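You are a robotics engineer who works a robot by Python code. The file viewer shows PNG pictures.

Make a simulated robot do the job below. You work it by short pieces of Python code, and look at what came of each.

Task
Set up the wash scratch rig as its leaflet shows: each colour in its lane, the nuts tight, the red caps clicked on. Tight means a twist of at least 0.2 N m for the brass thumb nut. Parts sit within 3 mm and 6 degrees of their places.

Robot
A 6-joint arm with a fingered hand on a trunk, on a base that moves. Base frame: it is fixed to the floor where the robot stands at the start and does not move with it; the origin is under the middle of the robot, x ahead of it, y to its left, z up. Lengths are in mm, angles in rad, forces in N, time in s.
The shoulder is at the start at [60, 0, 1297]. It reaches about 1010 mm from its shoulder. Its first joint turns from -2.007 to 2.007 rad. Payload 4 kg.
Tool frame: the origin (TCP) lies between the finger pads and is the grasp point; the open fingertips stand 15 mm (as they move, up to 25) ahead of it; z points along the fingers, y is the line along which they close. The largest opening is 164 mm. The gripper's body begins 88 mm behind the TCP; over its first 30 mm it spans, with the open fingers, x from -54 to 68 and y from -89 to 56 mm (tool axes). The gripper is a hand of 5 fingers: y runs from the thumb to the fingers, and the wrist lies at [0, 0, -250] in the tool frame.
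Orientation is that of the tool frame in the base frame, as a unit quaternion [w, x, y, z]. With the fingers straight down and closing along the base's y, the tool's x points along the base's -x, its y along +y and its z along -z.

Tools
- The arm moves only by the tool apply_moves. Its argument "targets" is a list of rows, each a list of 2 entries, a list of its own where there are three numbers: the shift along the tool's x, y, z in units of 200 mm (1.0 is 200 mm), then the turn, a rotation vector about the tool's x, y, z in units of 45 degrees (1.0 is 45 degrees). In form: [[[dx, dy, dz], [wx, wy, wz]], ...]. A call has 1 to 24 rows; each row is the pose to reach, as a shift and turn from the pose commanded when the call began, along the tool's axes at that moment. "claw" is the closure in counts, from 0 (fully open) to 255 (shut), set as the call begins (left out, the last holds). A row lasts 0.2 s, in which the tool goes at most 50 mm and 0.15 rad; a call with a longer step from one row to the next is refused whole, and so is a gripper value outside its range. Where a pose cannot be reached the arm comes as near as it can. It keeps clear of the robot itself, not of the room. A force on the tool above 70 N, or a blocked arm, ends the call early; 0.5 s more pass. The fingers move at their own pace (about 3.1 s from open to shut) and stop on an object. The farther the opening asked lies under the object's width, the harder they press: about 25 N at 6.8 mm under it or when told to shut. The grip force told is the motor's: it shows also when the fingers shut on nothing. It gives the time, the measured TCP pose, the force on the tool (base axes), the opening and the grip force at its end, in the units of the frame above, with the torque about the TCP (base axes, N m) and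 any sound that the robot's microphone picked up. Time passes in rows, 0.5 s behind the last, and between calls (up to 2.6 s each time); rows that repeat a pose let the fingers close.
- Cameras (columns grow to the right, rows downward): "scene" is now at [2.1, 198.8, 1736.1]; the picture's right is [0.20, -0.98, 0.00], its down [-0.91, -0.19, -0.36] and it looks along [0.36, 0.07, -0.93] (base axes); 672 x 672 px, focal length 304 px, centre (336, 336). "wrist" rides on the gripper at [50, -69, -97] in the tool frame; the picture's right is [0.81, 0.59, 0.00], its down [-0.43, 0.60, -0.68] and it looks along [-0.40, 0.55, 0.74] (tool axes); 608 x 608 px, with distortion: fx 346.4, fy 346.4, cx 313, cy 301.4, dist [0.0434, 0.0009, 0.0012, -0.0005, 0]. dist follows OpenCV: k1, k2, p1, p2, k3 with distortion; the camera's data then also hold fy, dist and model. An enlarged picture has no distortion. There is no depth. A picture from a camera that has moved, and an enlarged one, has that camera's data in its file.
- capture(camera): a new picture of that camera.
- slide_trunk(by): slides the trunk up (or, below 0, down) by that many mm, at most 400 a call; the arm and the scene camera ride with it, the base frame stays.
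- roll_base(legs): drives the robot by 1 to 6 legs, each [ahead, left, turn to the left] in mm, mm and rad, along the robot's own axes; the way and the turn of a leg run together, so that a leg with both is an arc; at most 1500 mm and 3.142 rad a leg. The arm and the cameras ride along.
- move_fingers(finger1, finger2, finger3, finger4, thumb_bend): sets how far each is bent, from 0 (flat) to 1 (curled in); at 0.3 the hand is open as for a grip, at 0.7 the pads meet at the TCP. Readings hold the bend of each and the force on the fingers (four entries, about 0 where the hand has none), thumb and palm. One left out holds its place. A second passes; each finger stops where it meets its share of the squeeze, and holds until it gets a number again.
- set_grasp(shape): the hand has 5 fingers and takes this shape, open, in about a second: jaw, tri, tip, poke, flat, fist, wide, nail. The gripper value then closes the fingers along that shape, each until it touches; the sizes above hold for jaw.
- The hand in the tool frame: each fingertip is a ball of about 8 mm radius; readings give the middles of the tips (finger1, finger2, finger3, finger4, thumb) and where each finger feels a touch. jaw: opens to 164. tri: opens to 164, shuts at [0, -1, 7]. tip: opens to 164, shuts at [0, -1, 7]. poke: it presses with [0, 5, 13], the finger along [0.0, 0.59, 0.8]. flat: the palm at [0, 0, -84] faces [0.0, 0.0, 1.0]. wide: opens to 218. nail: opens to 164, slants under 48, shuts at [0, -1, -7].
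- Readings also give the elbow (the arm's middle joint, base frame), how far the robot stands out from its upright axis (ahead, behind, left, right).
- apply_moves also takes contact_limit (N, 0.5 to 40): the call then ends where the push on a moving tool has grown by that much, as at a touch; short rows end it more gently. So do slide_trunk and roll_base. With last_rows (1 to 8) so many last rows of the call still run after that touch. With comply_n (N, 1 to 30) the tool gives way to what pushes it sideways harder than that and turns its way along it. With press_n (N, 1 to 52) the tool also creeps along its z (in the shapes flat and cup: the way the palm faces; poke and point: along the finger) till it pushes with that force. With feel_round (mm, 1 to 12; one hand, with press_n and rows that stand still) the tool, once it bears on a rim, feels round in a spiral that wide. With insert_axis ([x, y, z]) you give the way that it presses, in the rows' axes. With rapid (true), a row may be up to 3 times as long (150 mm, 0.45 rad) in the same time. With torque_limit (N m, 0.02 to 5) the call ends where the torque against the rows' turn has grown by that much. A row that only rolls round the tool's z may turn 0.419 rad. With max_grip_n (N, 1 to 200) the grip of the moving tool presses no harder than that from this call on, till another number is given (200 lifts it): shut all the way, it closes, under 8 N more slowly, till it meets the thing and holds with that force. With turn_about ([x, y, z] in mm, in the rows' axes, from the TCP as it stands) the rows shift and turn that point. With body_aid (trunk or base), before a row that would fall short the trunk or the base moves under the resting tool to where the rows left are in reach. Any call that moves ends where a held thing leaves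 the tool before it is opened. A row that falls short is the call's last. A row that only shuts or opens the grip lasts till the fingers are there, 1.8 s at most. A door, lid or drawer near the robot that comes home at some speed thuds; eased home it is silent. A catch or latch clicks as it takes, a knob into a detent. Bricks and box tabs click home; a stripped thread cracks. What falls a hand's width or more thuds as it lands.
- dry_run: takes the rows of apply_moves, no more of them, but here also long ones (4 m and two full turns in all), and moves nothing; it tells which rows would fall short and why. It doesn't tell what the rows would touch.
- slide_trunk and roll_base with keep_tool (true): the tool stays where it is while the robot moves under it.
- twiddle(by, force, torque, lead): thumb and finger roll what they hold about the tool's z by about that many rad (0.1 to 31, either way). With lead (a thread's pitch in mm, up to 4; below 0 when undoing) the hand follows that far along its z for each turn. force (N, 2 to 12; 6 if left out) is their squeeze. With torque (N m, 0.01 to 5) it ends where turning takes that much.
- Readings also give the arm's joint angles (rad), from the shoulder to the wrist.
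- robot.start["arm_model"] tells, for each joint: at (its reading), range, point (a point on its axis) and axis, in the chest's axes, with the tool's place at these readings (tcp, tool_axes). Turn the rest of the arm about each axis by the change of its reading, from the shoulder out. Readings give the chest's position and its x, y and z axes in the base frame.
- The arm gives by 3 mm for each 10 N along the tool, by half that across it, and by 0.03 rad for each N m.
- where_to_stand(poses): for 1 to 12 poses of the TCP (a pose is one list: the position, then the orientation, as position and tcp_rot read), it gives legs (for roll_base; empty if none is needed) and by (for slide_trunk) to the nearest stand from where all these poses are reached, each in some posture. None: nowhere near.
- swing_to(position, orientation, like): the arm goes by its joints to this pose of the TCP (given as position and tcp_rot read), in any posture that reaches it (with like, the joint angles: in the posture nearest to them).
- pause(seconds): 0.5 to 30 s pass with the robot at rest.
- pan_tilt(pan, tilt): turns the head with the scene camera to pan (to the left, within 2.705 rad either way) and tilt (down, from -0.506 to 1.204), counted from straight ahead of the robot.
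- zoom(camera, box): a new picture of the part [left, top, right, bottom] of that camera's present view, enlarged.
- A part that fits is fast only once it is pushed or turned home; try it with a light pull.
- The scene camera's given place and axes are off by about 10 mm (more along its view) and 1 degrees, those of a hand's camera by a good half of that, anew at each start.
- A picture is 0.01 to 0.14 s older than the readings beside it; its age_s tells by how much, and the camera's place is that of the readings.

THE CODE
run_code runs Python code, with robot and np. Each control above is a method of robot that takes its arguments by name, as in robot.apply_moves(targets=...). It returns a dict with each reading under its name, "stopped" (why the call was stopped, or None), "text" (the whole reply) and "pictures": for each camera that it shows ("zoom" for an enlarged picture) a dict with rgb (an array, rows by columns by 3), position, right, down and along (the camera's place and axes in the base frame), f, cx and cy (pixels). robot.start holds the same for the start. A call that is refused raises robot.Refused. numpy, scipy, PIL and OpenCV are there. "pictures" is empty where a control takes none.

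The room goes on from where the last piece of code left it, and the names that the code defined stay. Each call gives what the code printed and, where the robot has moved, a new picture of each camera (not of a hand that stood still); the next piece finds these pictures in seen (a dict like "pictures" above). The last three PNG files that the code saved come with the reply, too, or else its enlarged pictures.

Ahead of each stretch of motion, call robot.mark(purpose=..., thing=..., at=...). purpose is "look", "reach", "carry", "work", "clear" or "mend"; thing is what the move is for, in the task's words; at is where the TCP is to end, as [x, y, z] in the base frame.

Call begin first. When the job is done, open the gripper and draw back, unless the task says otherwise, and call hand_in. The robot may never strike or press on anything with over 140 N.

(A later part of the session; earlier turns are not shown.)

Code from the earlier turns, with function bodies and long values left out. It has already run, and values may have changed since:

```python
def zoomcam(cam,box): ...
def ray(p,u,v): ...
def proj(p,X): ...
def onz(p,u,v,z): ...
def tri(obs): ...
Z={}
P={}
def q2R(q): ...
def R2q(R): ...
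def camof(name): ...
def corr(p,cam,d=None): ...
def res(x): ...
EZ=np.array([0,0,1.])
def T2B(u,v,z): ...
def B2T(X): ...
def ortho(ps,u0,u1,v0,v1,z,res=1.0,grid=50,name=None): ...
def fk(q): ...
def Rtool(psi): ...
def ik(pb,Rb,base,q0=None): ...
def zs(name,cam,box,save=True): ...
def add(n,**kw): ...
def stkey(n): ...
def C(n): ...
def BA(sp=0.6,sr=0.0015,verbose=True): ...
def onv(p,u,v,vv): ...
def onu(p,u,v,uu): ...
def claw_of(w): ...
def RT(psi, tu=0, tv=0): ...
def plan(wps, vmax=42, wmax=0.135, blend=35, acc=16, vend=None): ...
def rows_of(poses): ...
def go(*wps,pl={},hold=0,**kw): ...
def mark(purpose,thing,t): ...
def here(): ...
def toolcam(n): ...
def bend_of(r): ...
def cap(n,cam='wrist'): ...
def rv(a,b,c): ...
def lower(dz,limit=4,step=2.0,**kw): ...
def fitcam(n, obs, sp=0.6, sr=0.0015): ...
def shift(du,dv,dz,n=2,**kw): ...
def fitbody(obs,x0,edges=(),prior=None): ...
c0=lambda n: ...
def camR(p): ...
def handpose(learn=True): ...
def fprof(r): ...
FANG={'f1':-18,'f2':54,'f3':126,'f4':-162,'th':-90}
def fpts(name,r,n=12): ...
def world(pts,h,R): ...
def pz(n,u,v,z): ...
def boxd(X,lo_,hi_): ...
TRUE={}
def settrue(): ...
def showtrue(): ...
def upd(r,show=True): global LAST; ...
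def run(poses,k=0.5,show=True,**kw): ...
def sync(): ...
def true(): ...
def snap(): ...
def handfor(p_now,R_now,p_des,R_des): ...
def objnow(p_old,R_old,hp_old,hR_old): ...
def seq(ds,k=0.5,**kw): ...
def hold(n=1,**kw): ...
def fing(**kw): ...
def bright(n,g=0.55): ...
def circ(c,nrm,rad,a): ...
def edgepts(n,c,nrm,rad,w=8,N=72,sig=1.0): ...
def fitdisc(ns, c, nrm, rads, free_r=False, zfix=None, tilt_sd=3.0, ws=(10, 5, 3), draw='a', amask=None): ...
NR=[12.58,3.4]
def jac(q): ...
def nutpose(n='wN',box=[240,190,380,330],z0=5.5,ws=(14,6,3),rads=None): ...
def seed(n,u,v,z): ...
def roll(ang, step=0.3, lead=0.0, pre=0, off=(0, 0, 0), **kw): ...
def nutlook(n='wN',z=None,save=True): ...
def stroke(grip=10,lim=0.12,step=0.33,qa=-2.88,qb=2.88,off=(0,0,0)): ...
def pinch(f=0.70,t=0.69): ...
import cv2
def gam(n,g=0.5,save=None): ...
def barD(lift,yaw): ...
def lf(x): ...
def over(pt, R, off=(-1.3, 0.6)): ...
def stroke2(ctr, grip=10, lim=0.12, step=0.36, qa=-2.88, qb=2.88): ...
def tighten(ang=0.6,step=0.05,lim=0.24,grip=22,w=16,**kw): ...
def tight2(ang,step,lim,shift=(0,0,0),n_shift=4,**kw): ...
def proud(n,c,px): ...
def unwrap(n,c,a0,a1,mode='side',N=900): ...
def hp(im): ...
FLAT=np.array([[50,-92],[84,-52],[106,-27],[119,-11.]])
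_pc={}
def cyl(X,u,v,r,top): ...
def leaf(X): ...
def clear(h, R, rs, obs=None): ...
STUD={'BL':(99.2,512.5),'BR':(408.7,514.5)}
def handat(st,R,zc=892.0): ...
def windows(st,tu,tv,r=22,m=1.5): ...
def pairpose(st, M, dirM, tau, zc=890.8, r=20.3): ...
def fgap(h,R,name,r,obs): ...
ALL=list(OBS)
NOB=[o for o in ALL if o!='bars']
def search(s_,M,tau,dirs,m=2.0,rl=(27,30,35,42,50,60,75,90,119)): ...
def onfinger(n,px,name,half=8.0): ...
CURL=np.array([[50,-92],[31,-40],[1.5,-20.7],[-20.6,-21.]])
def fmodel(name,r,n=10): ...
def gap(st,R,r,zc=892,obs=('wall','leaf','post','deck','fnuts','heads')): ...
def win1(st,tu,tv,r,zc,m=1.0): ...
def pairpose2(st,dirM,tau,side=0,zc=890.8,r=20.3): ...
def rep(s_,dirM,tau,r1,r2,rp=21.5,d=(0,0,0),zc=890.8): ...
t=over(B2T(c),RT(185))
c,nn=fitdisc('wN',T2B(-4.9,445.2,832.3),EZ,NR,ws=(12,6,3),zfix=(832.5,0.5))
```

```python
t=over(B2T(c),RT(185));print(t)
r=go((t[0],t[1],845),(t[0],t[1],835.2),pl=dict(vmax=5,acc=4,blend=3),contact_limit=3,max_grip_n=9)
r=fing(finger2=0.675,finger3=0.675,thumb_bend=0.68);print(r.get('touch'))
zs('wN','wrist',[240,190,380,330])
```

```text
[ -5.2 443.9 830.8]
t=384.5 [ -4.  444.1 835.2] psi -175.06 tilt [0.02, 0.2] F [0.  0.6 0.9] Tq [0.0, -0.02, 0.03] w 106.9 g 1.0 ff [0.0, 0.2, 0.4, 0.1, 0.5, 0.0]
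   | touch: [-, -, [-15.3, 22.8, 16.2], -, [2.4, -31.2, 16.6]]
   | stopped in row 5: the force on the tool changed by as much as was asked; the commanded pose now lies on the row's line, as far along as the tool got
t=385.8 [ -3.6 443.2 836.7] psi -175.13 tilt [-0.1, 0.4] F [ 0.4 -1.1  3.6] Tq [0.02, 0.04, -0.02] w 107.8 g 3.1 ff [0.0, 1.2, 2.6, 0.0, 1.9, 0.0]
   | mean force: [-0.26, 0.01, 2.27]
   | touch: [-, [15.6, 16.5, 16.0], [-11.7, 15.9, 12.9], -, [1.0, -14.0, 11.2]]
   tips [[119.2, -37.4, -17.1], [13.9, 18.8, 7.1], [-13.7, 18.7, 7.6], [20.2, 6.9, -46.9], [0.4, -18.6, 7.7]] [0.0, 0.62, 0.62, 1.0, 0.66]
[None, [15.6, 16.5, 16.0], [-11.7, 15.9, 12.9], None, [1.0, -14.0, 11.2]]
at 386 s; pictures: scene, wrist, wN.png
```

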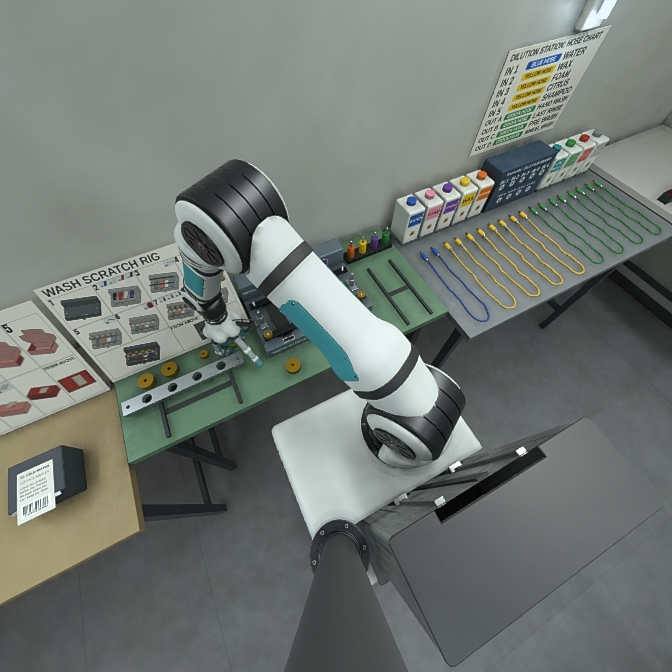

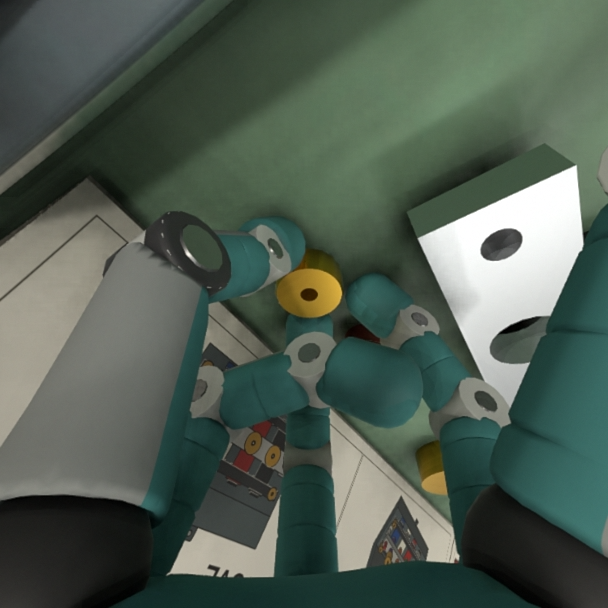

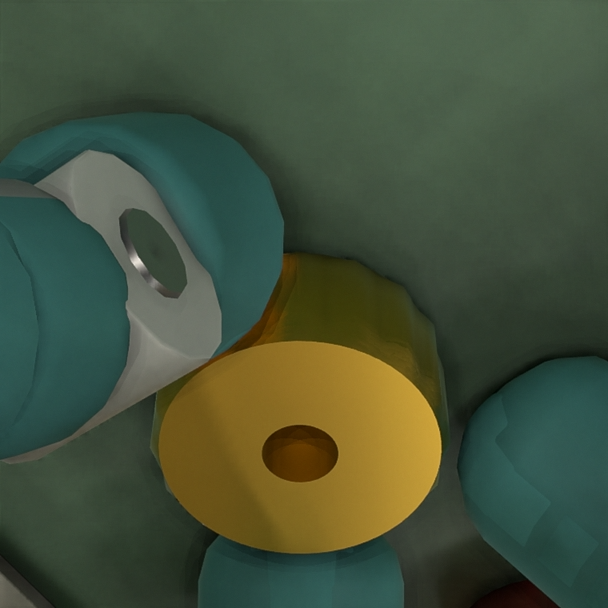

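```python
sync()
r=seq([(-0.8,0.8,0.6)],k=0)
r=fing(finger2=0.675,finger3=0.675,thumb_bend=0.68);print(r.get('touch'))
zs('wN','wrist',[240,190,380,330])
```

```text
t=386.6 [ -3.  444.4 837.3] psi -174.86 tilt [0.22, 0.06] F [ 1.1 -1.1  4.3] Tq [0.05, 0.04, 0.01] w 109.2 g 9.6 ff [0.0, 1.3, 10.6, 0.0, 6.9, 0.0]
   | touch: [-, [7.6, 15.3, 7.9], [-12.6, 18.1, 11.6], -, [0.0, -5.9, 6.7]]
   err [ 1.3  0.4 -0.1] [-0.34, -0.31, 0.27]
t=387.9 [ -4.7 443.3 837.6] psi -174.90 tilt [0.16, -0.14] F [-0.8 -1.   4.3] Tq [-0.08, 0.07, 0.03] w 109.0 g 2.4 ff [0.0, 4.3, 0.5, 0.1, 0.3, 0.0]
   | mean force: [-0.66, -0.88, 4.22]
   | touch: [-, [11.0, 17.3, 17.4], [-11.9, 16.1, 7.4], -, [-0.7, -7.6, 6.5]]
   tips [[119.2, -37.4, -17.1], [13.9, 17.2, 7.6], [-15.8, 21.1, 7.8], [20.2, 6.9, -46.9], [-0.1, -14.2, 6.8]] [0.0, 0.62, 0.6, 1.0, 0.67]
[None, [11.0, 17.3, 17.4], [-11.9, 16.1, 7.4], None, [-0.7, -7.6, 6.5]]
at 388 s; pictures: scene, wrist, wN.png
```

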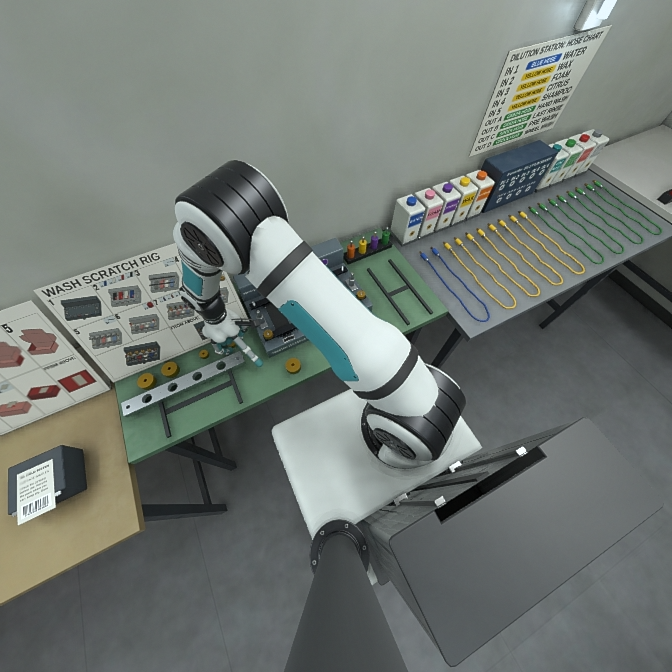

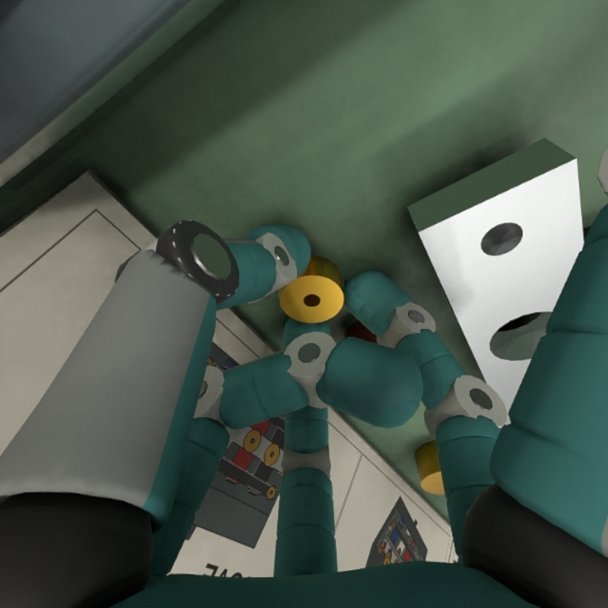

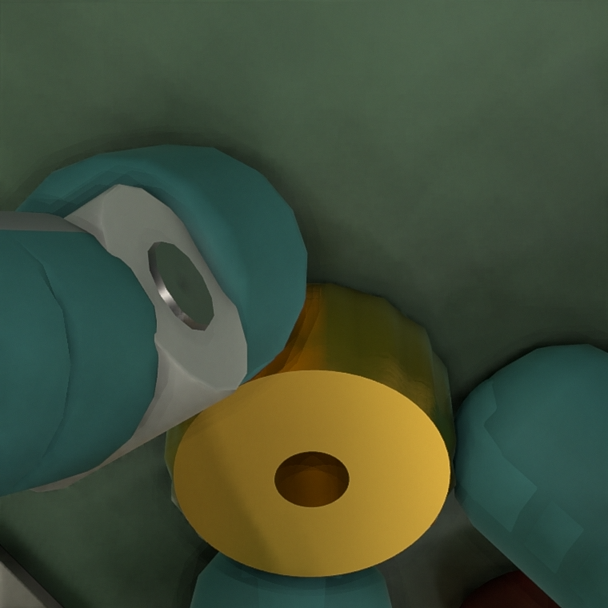

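```python
r=seq([(0,0,1.0),(0,0,2.0),(0,0,2.0),(0,0,2.0)],k=0);print(r['fingertips'])
zs('wN','wrist',[240,190,380,330],False)
c,nn=fitdisc('wN',seed('wN',312,465,832),EZ,NR,ws=(14,6,3),tilt_sd=10);print(TRUE['R'].T@(c-TRUE['p']))
```

```text
t=389.2 [ -5.8 443.6 839.2] psi -174.84 tilt [0.16, 0.06] F [ 0.9 -0.4  0.5] Tq [-0.03, 0.02, 0.0] w 108.6 g 0.0 ff [0.0, 0.2, 0.3, 0.1, 0.2, 0.0]
   | mean force: [0.09, -0.03, 0.27]
   | touch: [-, -, [-13.5, 16.2, 7.2], -, -]
   err [-1.5 -0.3 -0.1] [-0.17, -0.1, 0.16]
[[119.2, -37.4, -17.1], [13.3, 18.6, 8.7], [-18.5, 22.0, 7.3], [20.2, 6.9, -46.9], [-0.2, -13.0, 6.8]]
  disc [-14.  447.3 832.6] lean [0.2, -0.2] r [12.58, 3.4] inl 0.96
[-4.4  7.9  6.6]
at 389 s; pictures: scene, wrist, a.png
```

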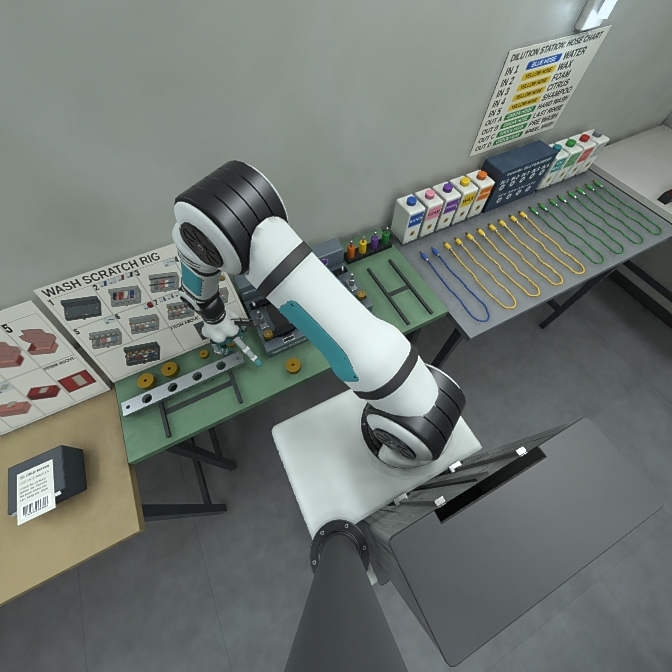

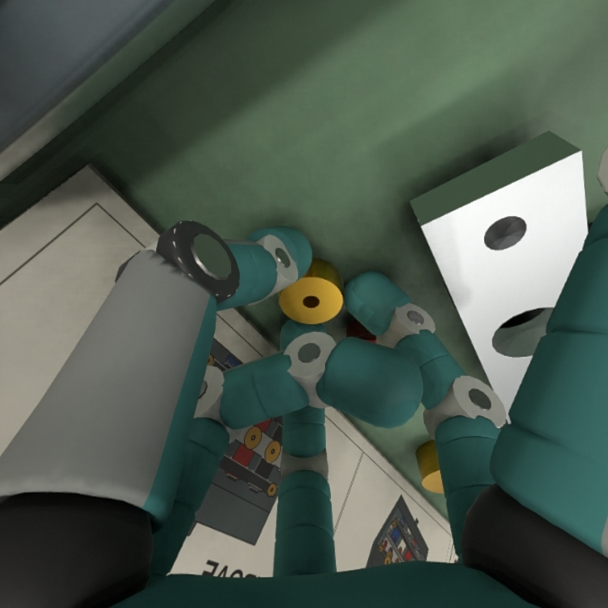

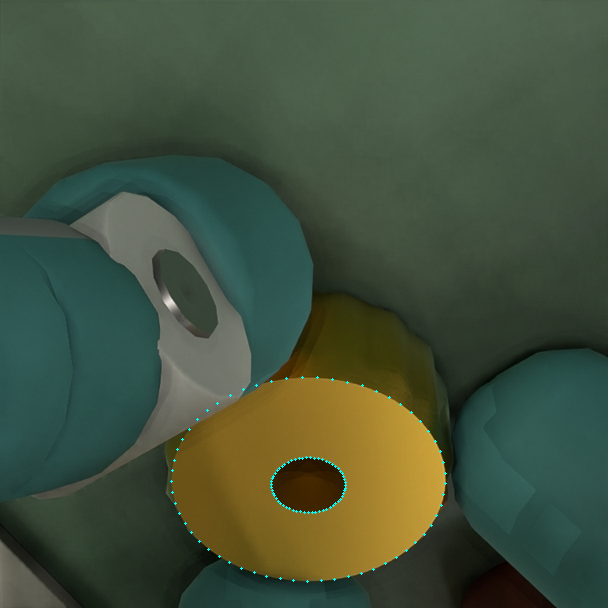

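```python
r=fing(finger2=0.66,finger3=0.66);print(r.get('touch'))
zs('wN','wrist',[240,190,380,330],False)
c,nn=fitdisc('wN',seed('wN',309,470,832.6),EZ,NR,ws=(14,6,3),tilt_sd=10);print(TRUE['R'].T@(c-TRUE['p']))
```

```text
t=390.6 [ -5.8 443.7 839.3] psi -174.85 tilt [0.15, 0.08] F [-0.5 -0.4  0.5] Tq [-0.02, 0.01, 0.01] w 109.1 g 4.6 ff [0.1, 3.6, 2.0, 0.1, 3.2, 0.1]
   | mean force: [0.01, 0.12, -0.06]
   | touch: [-, [7.6, 12.7, 7.3], [-11.5, 19.3, 8.6], -, [-0.8, -6.4, 5.4]]
   tips [[119.2, -37.4, -17.1], [11.7, 16.7, 7.9], [-14.5, 24.4, 7.9], [20.2, 6.9, -46.9], [0.1, -11.8, 5.4]] [0.0, 0.63, 0.6, 1.0, 0.68]
[None, [7.6, 12.7, 7.3], [-11.5, 19.3, 8.6], None, [-0.8, -6.4, 5.4]]
  disc [-13.6 447.7 833. ] lean [-1.5, 0.0] r [12.58, 3.4] inl 0.93
[-4.7  7.5  6.3]
at 391 s; pictures: scene, wrist, a.png
```

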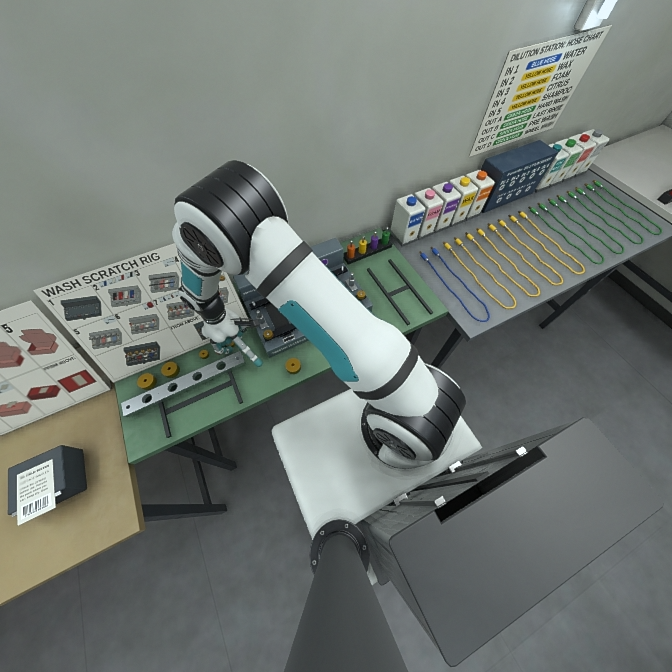

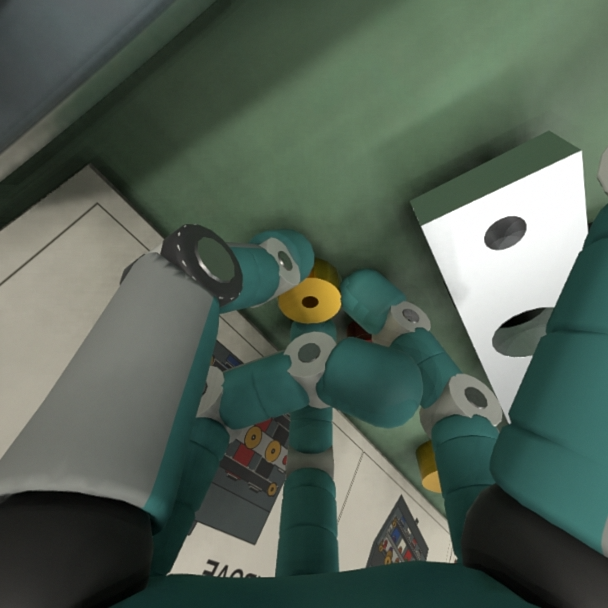

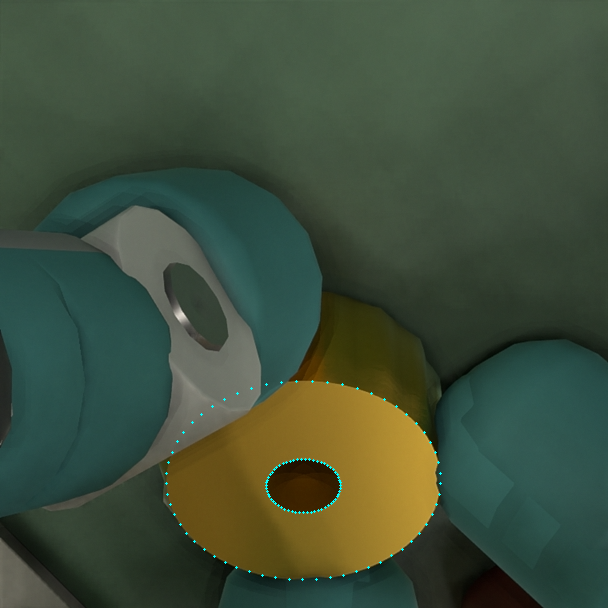

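```python
nc=B2T(c);t=over(nc,RT(185));print(t)
fing(thumb_bend=0.635,finger2=0.605,finger3=0.59)
r=go((t[0],t[1],838.3,185),pl=dict(vmax=4,acc=4))
zs('wN','wrist',[240,190,380,330],False)
c,nn=fitdisc('wN',T2B(*nc),EZ,NR,ws=(14,6,3),tilt_sd=3);print(TRUE['R'].T@(c-TRUE['p']),r['fingertips'])
```

```text
[-12.9 446.5 833. ]
t=391.7 [ -5.7 443.8 839.3] psi -174.86 tilt [0.15, 0.08] F [-0.2 -0.9  0.4] Tq [0.03, -0.0, -0.03] w 107.3 g 0.2 ff [0.0, 0.0, 0.2, 0.0, 0.1, 0.0]
   | mean force: [-0.01, 0.27, -0.1]
   tips [[119.2, -37.4, -17.1], [15.8, 20.5, 7.5], [-14.1, 24.2, 7.9], [20.2, 6.9, -46.9], [0.6, -22.0, 6.4]] [0.0, 0.6, 0.6, 1.0, 0.63]
t=392.8 [-13.1 447.8 837.7] psi -174.89 tilt [0.29, 0.04] F [0.8 1.  0.2] Tq [-0.03, -0.02, 0.0] w 107.3 g 0.0 ff [0.0, 0.1, 0.1, 0.1, 0.2, 0.1]
   err [-0.2  1.4 -0.6] [0.04, -0.29, 0.11]
  disc [-12.4 449.2 832.1] lean [-0.0, -0.1] r [12.58, 3.4] inl 0.99
[-1.3 -0.8  5.6] [[119.2, -37.4, -17.1], [15.7, 23.0, 7.0], [-17.1, 24.6, 7.9], [20.2, 6.9, -46.9], [0.6, -22.0, 6.4]]
at 393 s; pictures: scene, wrist, a.png
```

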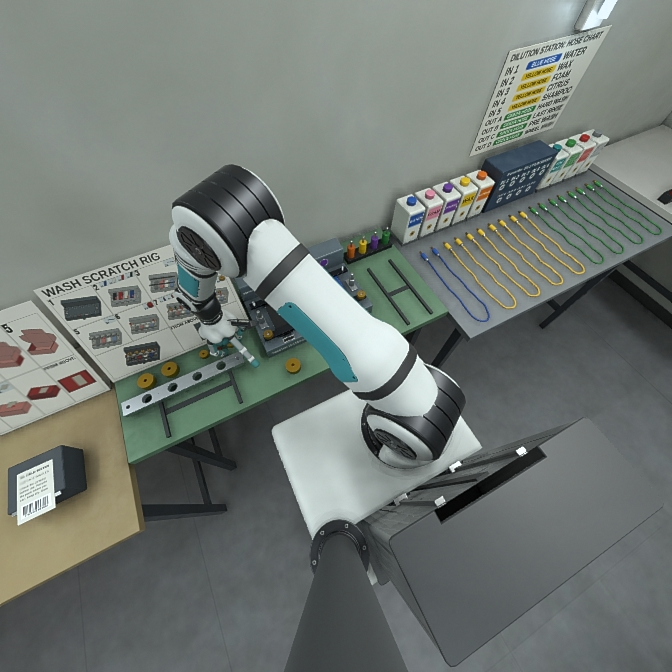

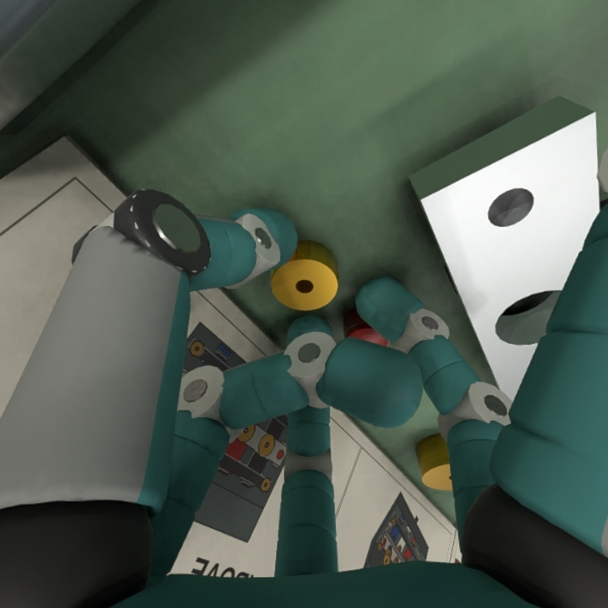

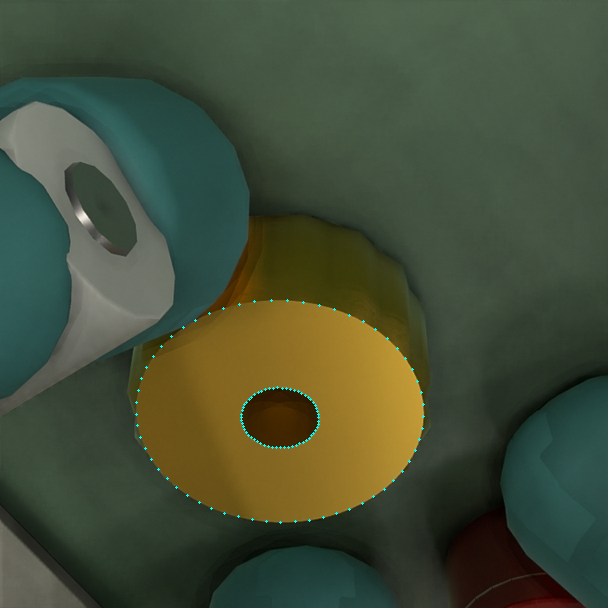

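```python
r=fing(thumb_bend=0.665,finger2=0.675,finger3=0.675);print(r.get('touch'))
zs('wN','wrist',[240,190,380,330],False)
c,nn=fitdisc('wN',c,EZ,NR,ws=(14,6,3),tilt_sd=6);print(TRUE['R'].T@(c-TRUE['p']))
```

```text
t=394.1 [-13.5 447.4 838.1] psi -174.86 tilt [0.22, 0.09] F [-1.7  0.3  2.2] Tq [0.01, 0.06, -0.03] w 108.1 g 1.5 ff [0.0, 0.8, 2.2, 0.0, 0.8, 0.1]
   | mean force: [-0.03, 0.18, 0.2]
   | touch: [-, [6.8, 13.3, 7.8], [-9.9, 16.5, 13.1], -, [-1.6, -10.0, 6.2]]
   tips [[119.2, -37.4, -17.1], [12.8, 16.6, 8.5], [-13.8, 19.2, 8.2], [20.2, 6.9, -46.9], [-0.1, -16.8, 7.8]] [0.0, 0.63, 0.62, 1.0, 0.66]
[None, [6.8, 13.3, 7.8], [-9.9, 16.5, 13.1], None, [-1.6, -10.0, 6.2]]
  disc [ -9.  447.7 835. ] lean [-2.2, 0.9] r [12.58, 3.4] inl 0.61
[ 0.2 -4.5  3.2]
at 394 s; pictures: scene, wrist, a.png
```

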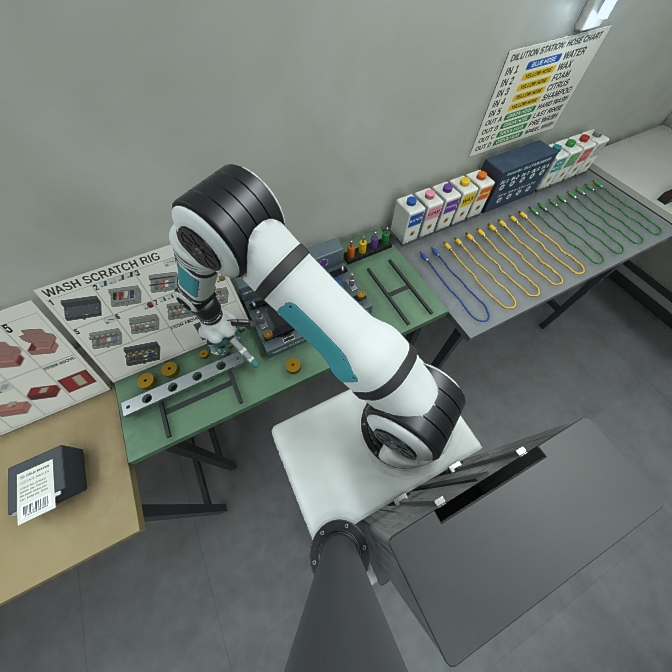

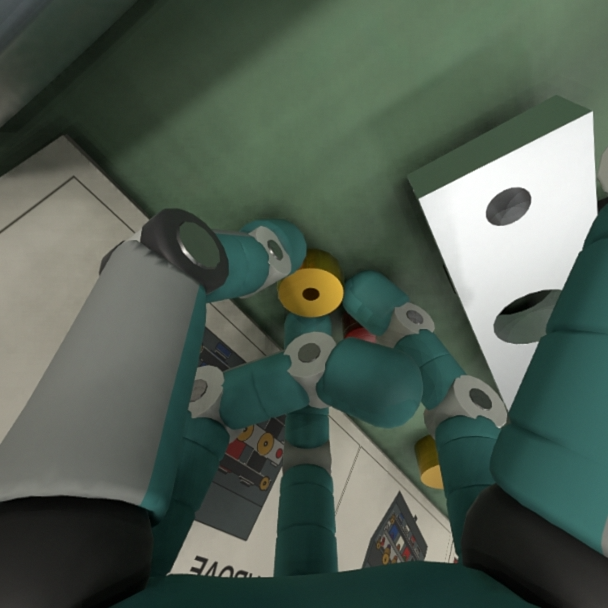

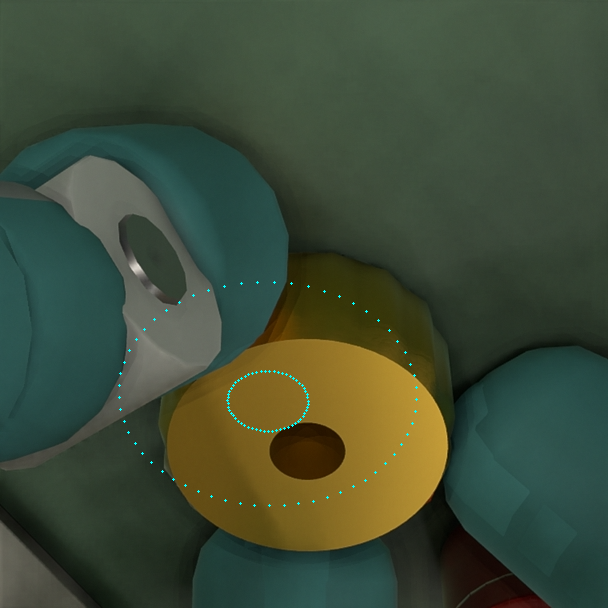

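```python
mark('carry','thumb nut',(99.2,512.5,905))
sync()
r=seq([(0,0,0.6),(0,0,0.9),(0,0,1.0),(0,0,1.2),(0,0,3),(0,0,6)],k=0);print(r['fingertips'])
zs('wN','wrist',[240,190,380,330],False)
def goldseed(n,z):
    im=Z[n]['rgb'].astype(int);m=((im[...,0]>im[...,2]*2+25)&(im[...,0]>im[...,1]*1.12)&(im[...,0]>90)).astype('u1')
    cs,_=cv2.findContours(m,cv2.RETR_EXTERNAL,cv2.CHAIN_APPROX_NONE);k=cv2.convexHull(max(cs,key=cv2.contourArea));x,y,w_,h_=cv2.boundingRect(k)
    return x+w_/2,y+h_/2
px=goldseed('wN',0);print(px)
c,nn=fitdisc('wN',seed('wN',*px,true()[2]-6),EZ,NR,ws=(14,6,3),tilt_sd=6);print(TRUE['R'].T@(c-TRUE['p']))
```

```text
t=395.6 [-13.3 448.2 843.3] psi -174.93 tilt [0.18, 0.11] F [-0.5 -0.  -0.3] Tq [0.01, 0.01, -0.02] w 108.2 g 3.0 ff [0.1, 1.6, 1.3, 0.1, 1.8, 0.1]
   | touch: [-, [7.1, 12.1, 8.9], [-10.0, 12.9, 9.9], -, [-1.9, -10.3, 8.4]]
   err [ 0.2  0.8 -0.8] [0.03, 0.04, -0.07]
[[119.2, -37.4, -17.1], [11.9, 17.5, 8.9], [-14.6, 17.5, 10.3], [20.2, 6.9, -46.9], [-0.1, -16.8, 7.8]]
(297.0, 423.0)
  disc [-16.8 450.4 835.8] lean [-1.9, 1.7] r [12.58, 3.4] inl 0.95
[-2.5  3.3  7.5]
at 396 s; pictures: scene, wrist, a.png
```

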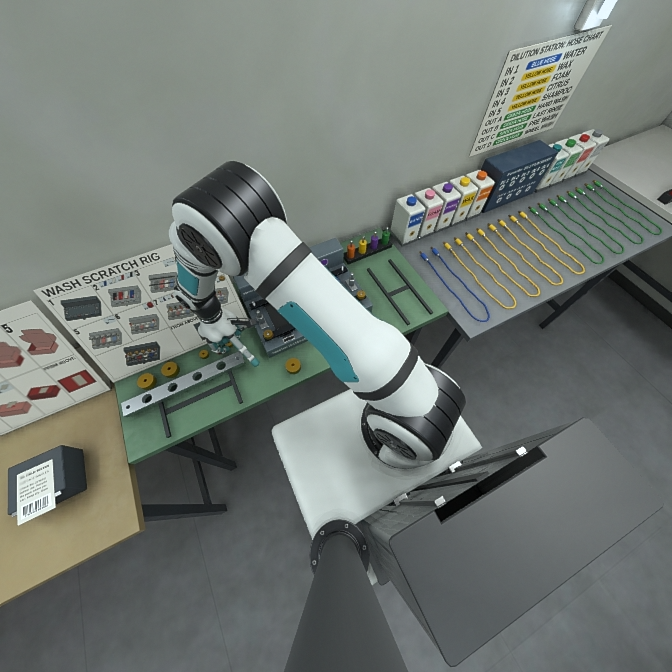

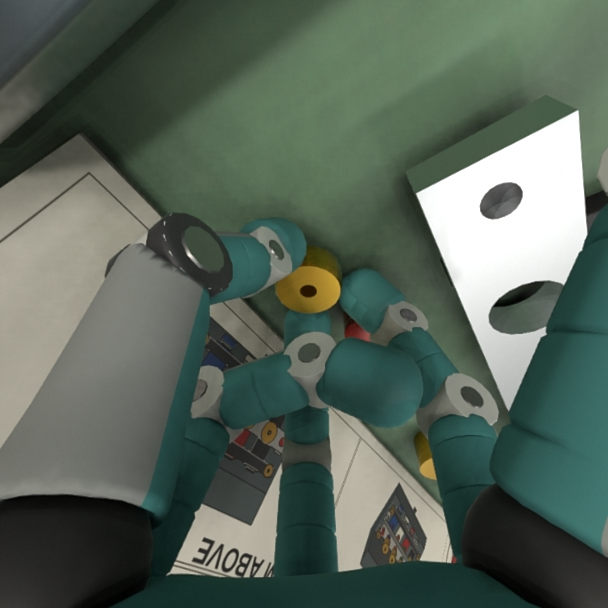

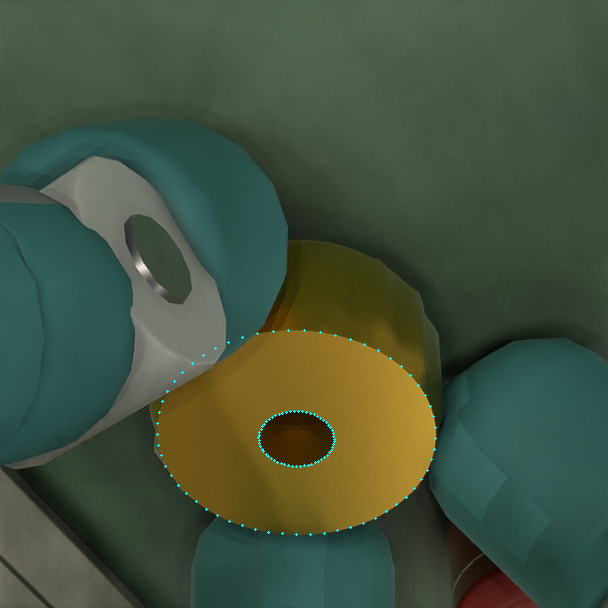

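```python
r=fing(thumb_bend=0.68,finger2=0.69,finger3=0.69);print(r.get('touch'))
zs('wN','wrist',[240,190,380,330],False)
c,nn=fitdisc('wN',seed('wN',*goldseed('wN',0),true()[2]-7),EZ,NR,ws=(14,6,3),tilt_sd=6);print(TRUE['R'].T@(c-TRUE['p']))
```

```text
t=396.5 [-13.4 448.2 842.8] psi -174.92 tilt [0.21, 0.09] F [-0.6 -1.  -1.2] Tq [0.01, -0.01, 0.0] w 109.2 g 4.3 ff [0.0, 2.3, 2.7, 0.0, 4.7, 0.0]
   | mean force: [-0.1, -0.08, -0.82]
   | touch: [-, [8.3, 13.5, 9.8], [-11.2, 16.4, 11.4], -, [-1.0, -7.9, 8.6]]
   tips [[119.2, -37.4, -17.1], [13.4, 18.3, 11.4], [-13.8, 20.6, 11.2], [20.2, 6.9, -46.9], [-0.1, -13.1, 7.7]] [0.0, 0.62, 0.6, 1.0, 0.69]
[None, [8.3, 13.5, 9.8], [-11.2, 16.4, 11.4], None, [-1.0, -7.9, 8.6]]
  disc [-15.4 445.9 840.5] lean [-11.6, -2.5] r [12.58, 3.4] inl 0.49
[2.1 2.2 2.3]
at 397 s; pictures: scene, wrist, a.png
```

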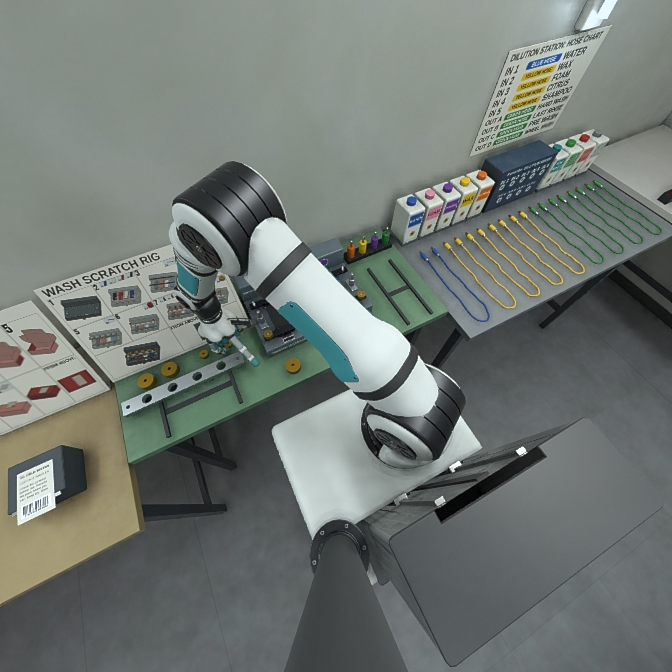

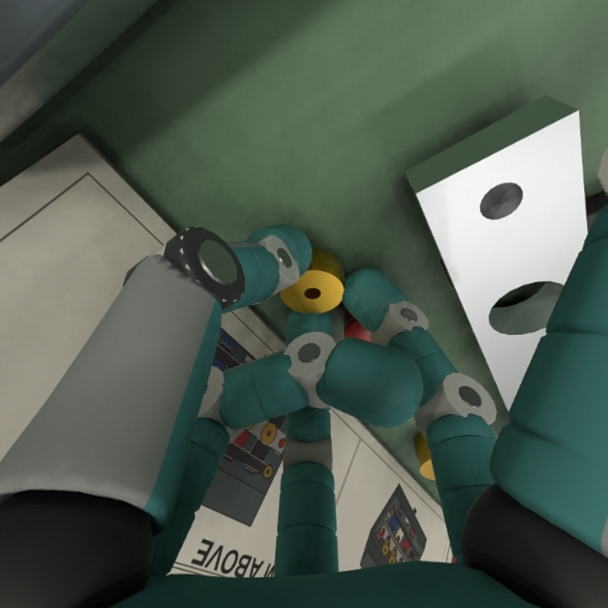

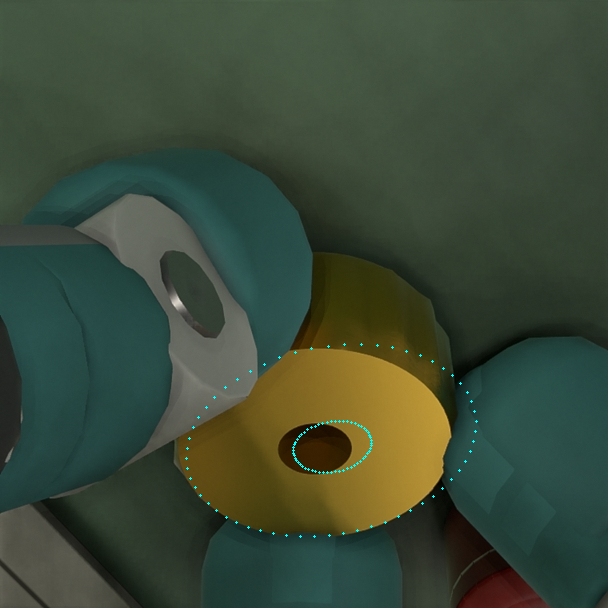

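```python
def fitnut(n,px,z,tilts=((0,0),(-5,0),(0,5),(5,0),(0,-5)),rads=None,draw='a'):
    import io,contextlib
    best=None
    for tu,tv in tilts:
        f=io.StringIO()
        with contextlib.redirect_stdout(f): c,nn=fitdisc(n,seed(n,*px,z),T2B(np.radians(tu),np.radians(tv),1),rads or NR,ws=(9,5,2.5),tilt_sd=10,draw=None)
        q=float(f.getvalue().split('inl')[1])
        if best is None or q>best[0]: best=(q,c,nn)
    c,nn=fitdisc(n,best[1],best[2],rads or NR,ws=(3,2),tilt_sd=10,draw=draw)
    print('  in tool',TRUE['R'].T@(c-TRUE['p']),np.round(np.degrees(TRUE['R'].T@nn)[:2],1));return c,nn
c,nn=fitnut('wN',(315,448),833.7)
```

```text
disc [-19.9 450.2 833.8] lean [-5.6, 1.3] r [12.58, 3.4] inl 0.94
  in tool [-2.6  6.3  9. ] [-1.8  5.3]
at 397 s; pictures: a.png
```

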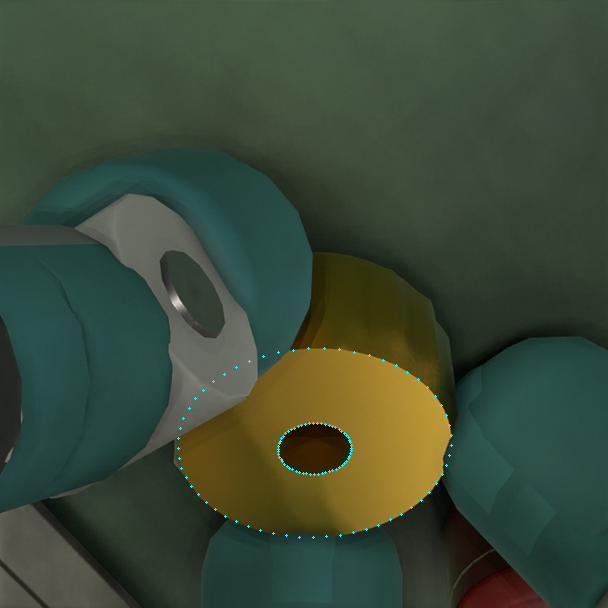

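```python
pn=TRUE['R'].T@(c-TRUE['p']);an=TRUE['R'].T@nn
FLAT=np.array([[50,-92],[86,-55],[110,-31],[125,-17.]]);_pc.clear();CURL=np.array([[50,-92],[29,-41],[-3,-28],[-21,-47.]])
def placepose(st,ztop,R): return np.array([st[0],st[1],ztop])-B2T(R@pn)
for tu,tv in ((-5,0),(-4,2),(-3,3),(-2,4)):
    for psi in (200,204,208,212):
        R=RT(psi,tu,tv);h=placepose(STUD['BL'],899,R)
        o=clear(h,R,dict(f1=119,f4=-1,f2=22.7,f3=24.8,th=13),['wall','leaf','post','fnuts']);o2=clear(h,R,dict(f1=119,f4=-1,f2=27,f3=29,th=19),['wall','leaf','post'])
        print(tu,tv,psi,np.round(np.degrees(B2T(R@an)[:2]),1),o,o2)
```

```text
-5 0 200 [-0.6 -0.1] {'wall': (6.3, 'f4'), 'leaf': (5.4, 'f3'), 'post': (15.1, 'f2'), 'fnuts': (70.1, 'f1')} {'wall': (6.3, 'f4'), 'leaf': (3.7, 'f3'), 'post': (13.8, 'f2')}
-5 0 204 [-0.6 -0.5] {'wall': (6.3, 'f4'), 'leaf': (7.1, 'f3'), 'post': (12.8, 'f2'), 'fnuts': (71.3, 'f2')} {'wall': (5.1, 'th'), 'leaf': (5.5, 'f3'), 'post': (11.1, 'f2')}
-5 0 208 [-0.5 -0.8] {'wall': (5.5, 'th'), 'leaf': (8.8, 'f3'), 'post': (10.7, 'f2'), 'fnuts': (70.0, 'f2')} {'wall': (2.0, 'th'), 'leaf': (7.2, 'f3'), 'post': (8.5, 'f2')}
-5 0 212 [-0.4 -1.2] {'wall': (2.8, 'th'), 'leaf': (10.4, 'f3'), 'post': (8.9, 'f2'), 'fnuts': (68.9, 'f2')} {'wall': (-1.2, 'th'), 'leaf': (8.8, 'f3'), 'post': (6.3, 'f2')}
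-4 2 200 [-1.6 -2.1] {'wall': (8.1, 'f4'), 'leaf': (5.8, 'f3'), 'post': (14.2, 'f2'), 'fnuts': (68.7, 'f1')} {'wall': (8.1, 'f4'), 'leaf': (4.0, 'f3'), 'post': (13.0, 'f2')}
-4 2 204 [-1.6 -2.4] {'wall': (8.0, 'f4'), 'leaf': (7.4, 'f3'), 'post': (11.8, 'f2'), 'fnuts': (69.8, 'f2')} {'wall': (6.9, 'th'), 'leaf': (5.7, 'f3'), 'post': (10.1, 'f2')}
-4 2 208 [-1.5 -2.8] {'wall': (7.2, 'th'), 'leaf': (9.0, 'f3'), 'post': (9.5, 'f2'), 'fnuts': (68.5, 'f2')} {'wall': (3.7, 'th'), 'leaf': (7.3, 'f3'), 'post': (7.5, 'f2')}
-4 2 212 [-1.5 -3.2] {'wall': (4.6, 'th'), 'leaf': (10.5, 'f3'), 'post': (7.6, 'f2'), 'fnuts': (67.3, 'f2')} {'wall': (0.7, 'th'), 'leaf': (8.8, 'f3'), 'post': (5.1, 'f2')}
-3 3 200 [-2.6 -3.1] {'wall': (9.0, 'f4'), 'leaf': (5.8, 'f3'), 'post': (13.9, 'f2'), 'fnuts': (68.1, 'f1')} {'wall': (9.0, 'f4'), 'leaf': (3.9, 'f3'), 'post': (12.8, 'f2')}
-3 3 204 [-2.6 -3.4] {'wall': (9.0, 'f4'), 'leaf': (7.4, 'f3'), 'post': (11.3, 'f2'), 'fnuts': (69.1, 'f2')} {'wall': (7.9, 'th'), 'leaf': (5.6, 'f3'), 'post': (9.9, 'f2')}
-3 3 208 [-2.5 -3.8] {'wall': (8.2, 'th'), 'leaf': (9.0, 'f3'), 'post': (9.0, 'f2'), 'fnuts': (67.6, 'f2')} {'wall': (4.7, 'th'), 'leaf': (7.2, 'f3'), 'post': (7.1, 'f2')}
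-3 3 212 [-2.5 -4.2] {'wall': (5.6, 'th'), 'leaf': (10.4, 'f3'), 'post': (7.0, 'f2'), 'fnuts': (66.5, 'f2')} {'wall': (1.7, 'th'), 'leaf': (8.7, 'f3'), 'post': (4.7, 'f2')}
-2 4 200 [-3.6 -4. ] {'wall': (10.0, 'f4'), 'leaf': (5.8, 'f3'), 'post': (13.6, 'f2'), 'fnuts': (67.4, 'f1')} {'wall': (10.0, 'f4'), 'leaf': (3.9, 'f3'), 'post': (12.6, 'f2')}
-2 4 204 [-3.6 -4.4] {'wall': (9.9, 'f4'), 'leaf': (7.3, 'f3'), 'post': (10.9, 'f2'), 'fnuts': (68.3, 'f2')} {'wall': (8.8, 'th'), 'leaf': (5.5, 'f3'), 'post': (9.7, 'f2')}
-2 4 208 [-3.5 -4.8] {'wall': (9.1, 'th'), 'leaf': (8.9, 'f3'), 'post': (8.5, 'f2'), 'fnuts': (66.8, 'f2')} {'wall': (5.6, 'th'), 'leaf': (7.1, 'f3'), 'post': (6.9, 'f2')}
-2 4 212 [-3.4 -5.2] {'wall': (6.5, 'th'), 'leaf': (10.3, 'f3'), 'post': (6.4, 'f2'), 'fnuts': (65.6, 'f2')} {'wall': (2.6, 'th'), 'leaf': (8.5, 'f3'), 'post': (4.3, 'f2')}
at 397 s; pictures: none, as the robot has not moved
```

```python
Rp=RT(204,-5,1.5);h=placepose(STUD['BL'],931,Rp);print(h)
r=go((-13,448,905),(45,475,955),(h[0]-3,h[1]-3,952,Rp),tuple(h),pl=dict(vmax=30,acc=10,vend=6,blend=28));print(r['fingertips'])
zs('wN','wrist',[235,170,395,330],False)
q=proj(C('wN'),TRUE['p']+TRUE['R']@pn)[0]
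c,nn=fitnut('wN',q,(TRUE['p']+TRUE['R']@pn)[2])
zs('sA','scene',[235,275,295,335])
```

```text
[106.8 512.5 939.4]
t=399.1 [108.3 513.1 939.5] psi -156.17 tilt [-5.15, 1.32] F [ 0.4 -0.2  0. ] Tq [-0.05, -0.0, -0.01] w 109.2 g 4.7 ff [0.0, 2.3, 2.7, 0.1, 4.6, 0.0]
   | touch: [-, [7.8, 13.8, 9.4], [-11.3, 16.1, 10.9], -, [-1.1, -6.4, 7.7]]
   err [1.5 0.6 0.1] [-0.21, 0.15, -0.28]
[[119.2, -37.4, -17.1], [13.4, 18.3, 11.4], [-15.2, 20.7, 12.4], [20.2, 6.9, -46.9], [-0.3, -13.6, 7.3]]
  disc [100.2 513.2 931.1] lean [-1.6, -2.4] r [12.58, 3.4] inl 0.91
  in tool [-2.8  6.8  9. ] [-1.7  6.6]
at 399 s; pictures: scene, wrist, a.png, sA.png
```

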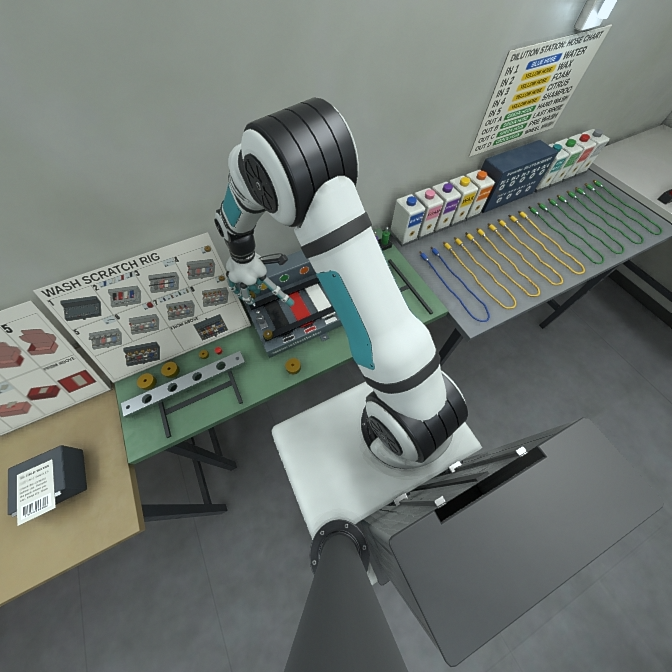

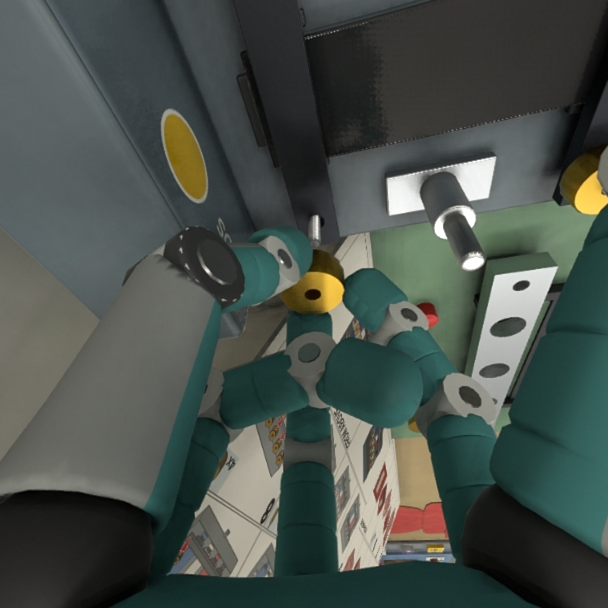

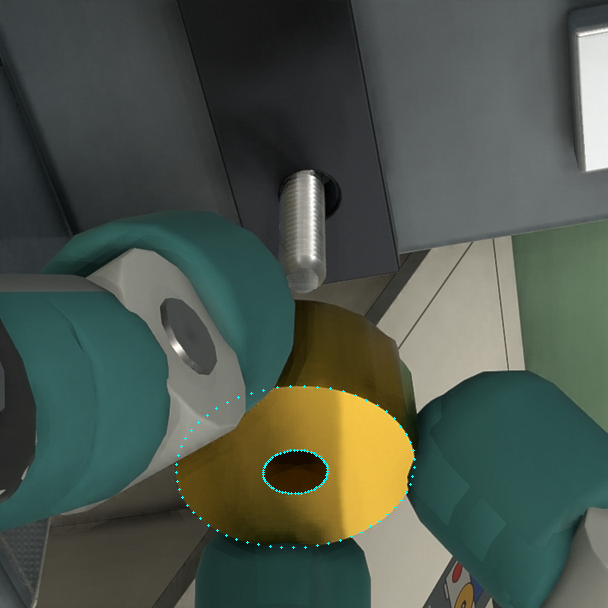

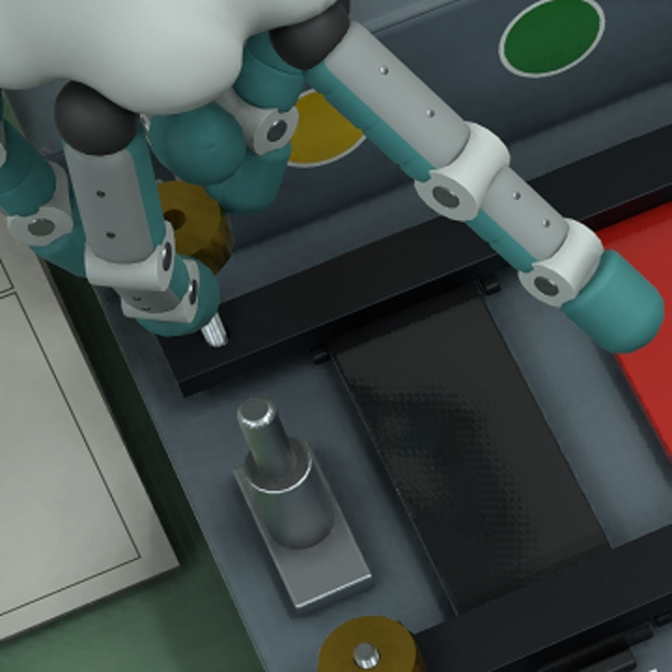

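```python
sp=pz('wN',304,282,896.6);print('stud',sp)
cap('wA');print('post',pz('wA',473,263,924),B2T(P['postL']))
pn=TRUE['R'].T@(c-TRUE['p']);an=TRUE['R'].T@nn;pb=pn-12.7*an
Rp=RT(204,-6.3,0.3)
def bot(z,R=Rp,s=sp): return np.array([s[0],s[1],z])-B2T(R@pb)
print(np.degrees(B2T(Rp@an)),bot(899))
o=clear(bot(887),Rp,dict(f1=119,f4=-1,f2=27,f3=29,th=19),['wall','leaf','post']);print(o)
r=go((*bot(899.3),Rp),pl=dict(vmax=8,acc=5),contact_limit=3)
print('bottom now',true()+B2T(TRUE['R']@pb))
```

```text
stud [ 98.  512.6 896.6]
post [ 98.4 449.9 924. ] [ 99.3 450.8 924. ]
[-0.4 -1.4 57.3] [106.2 512.5 919.9]
{'wall': (5.4, 'th'), 'leaf': (6.2, 'f3'), 'post': (11.0, 'f2')}
t=400.4 [106.4 512.1 918.9] psi -155.78 tilt [-6.26, 0.48] F [-0.8  0.6 -0.9] Tq [-0.01, 0.01, -0.02] w 109.2 g 4.5 ff [0.1, 2.2, 2.7, 0.1, 4.6, 0.0]
   | touch: [-, [7.5, 13.5, 10.1], [-10.8, 15.9, 10.6], -, [-1.1, -6.8, 8.5]]
   err [ 0.2 -0.4 -1.3] [0.19, -0.04, 0.06]
bottom now [ 98.2 512.3 898. ]
at 400 s; pictures: scene, wrist
```

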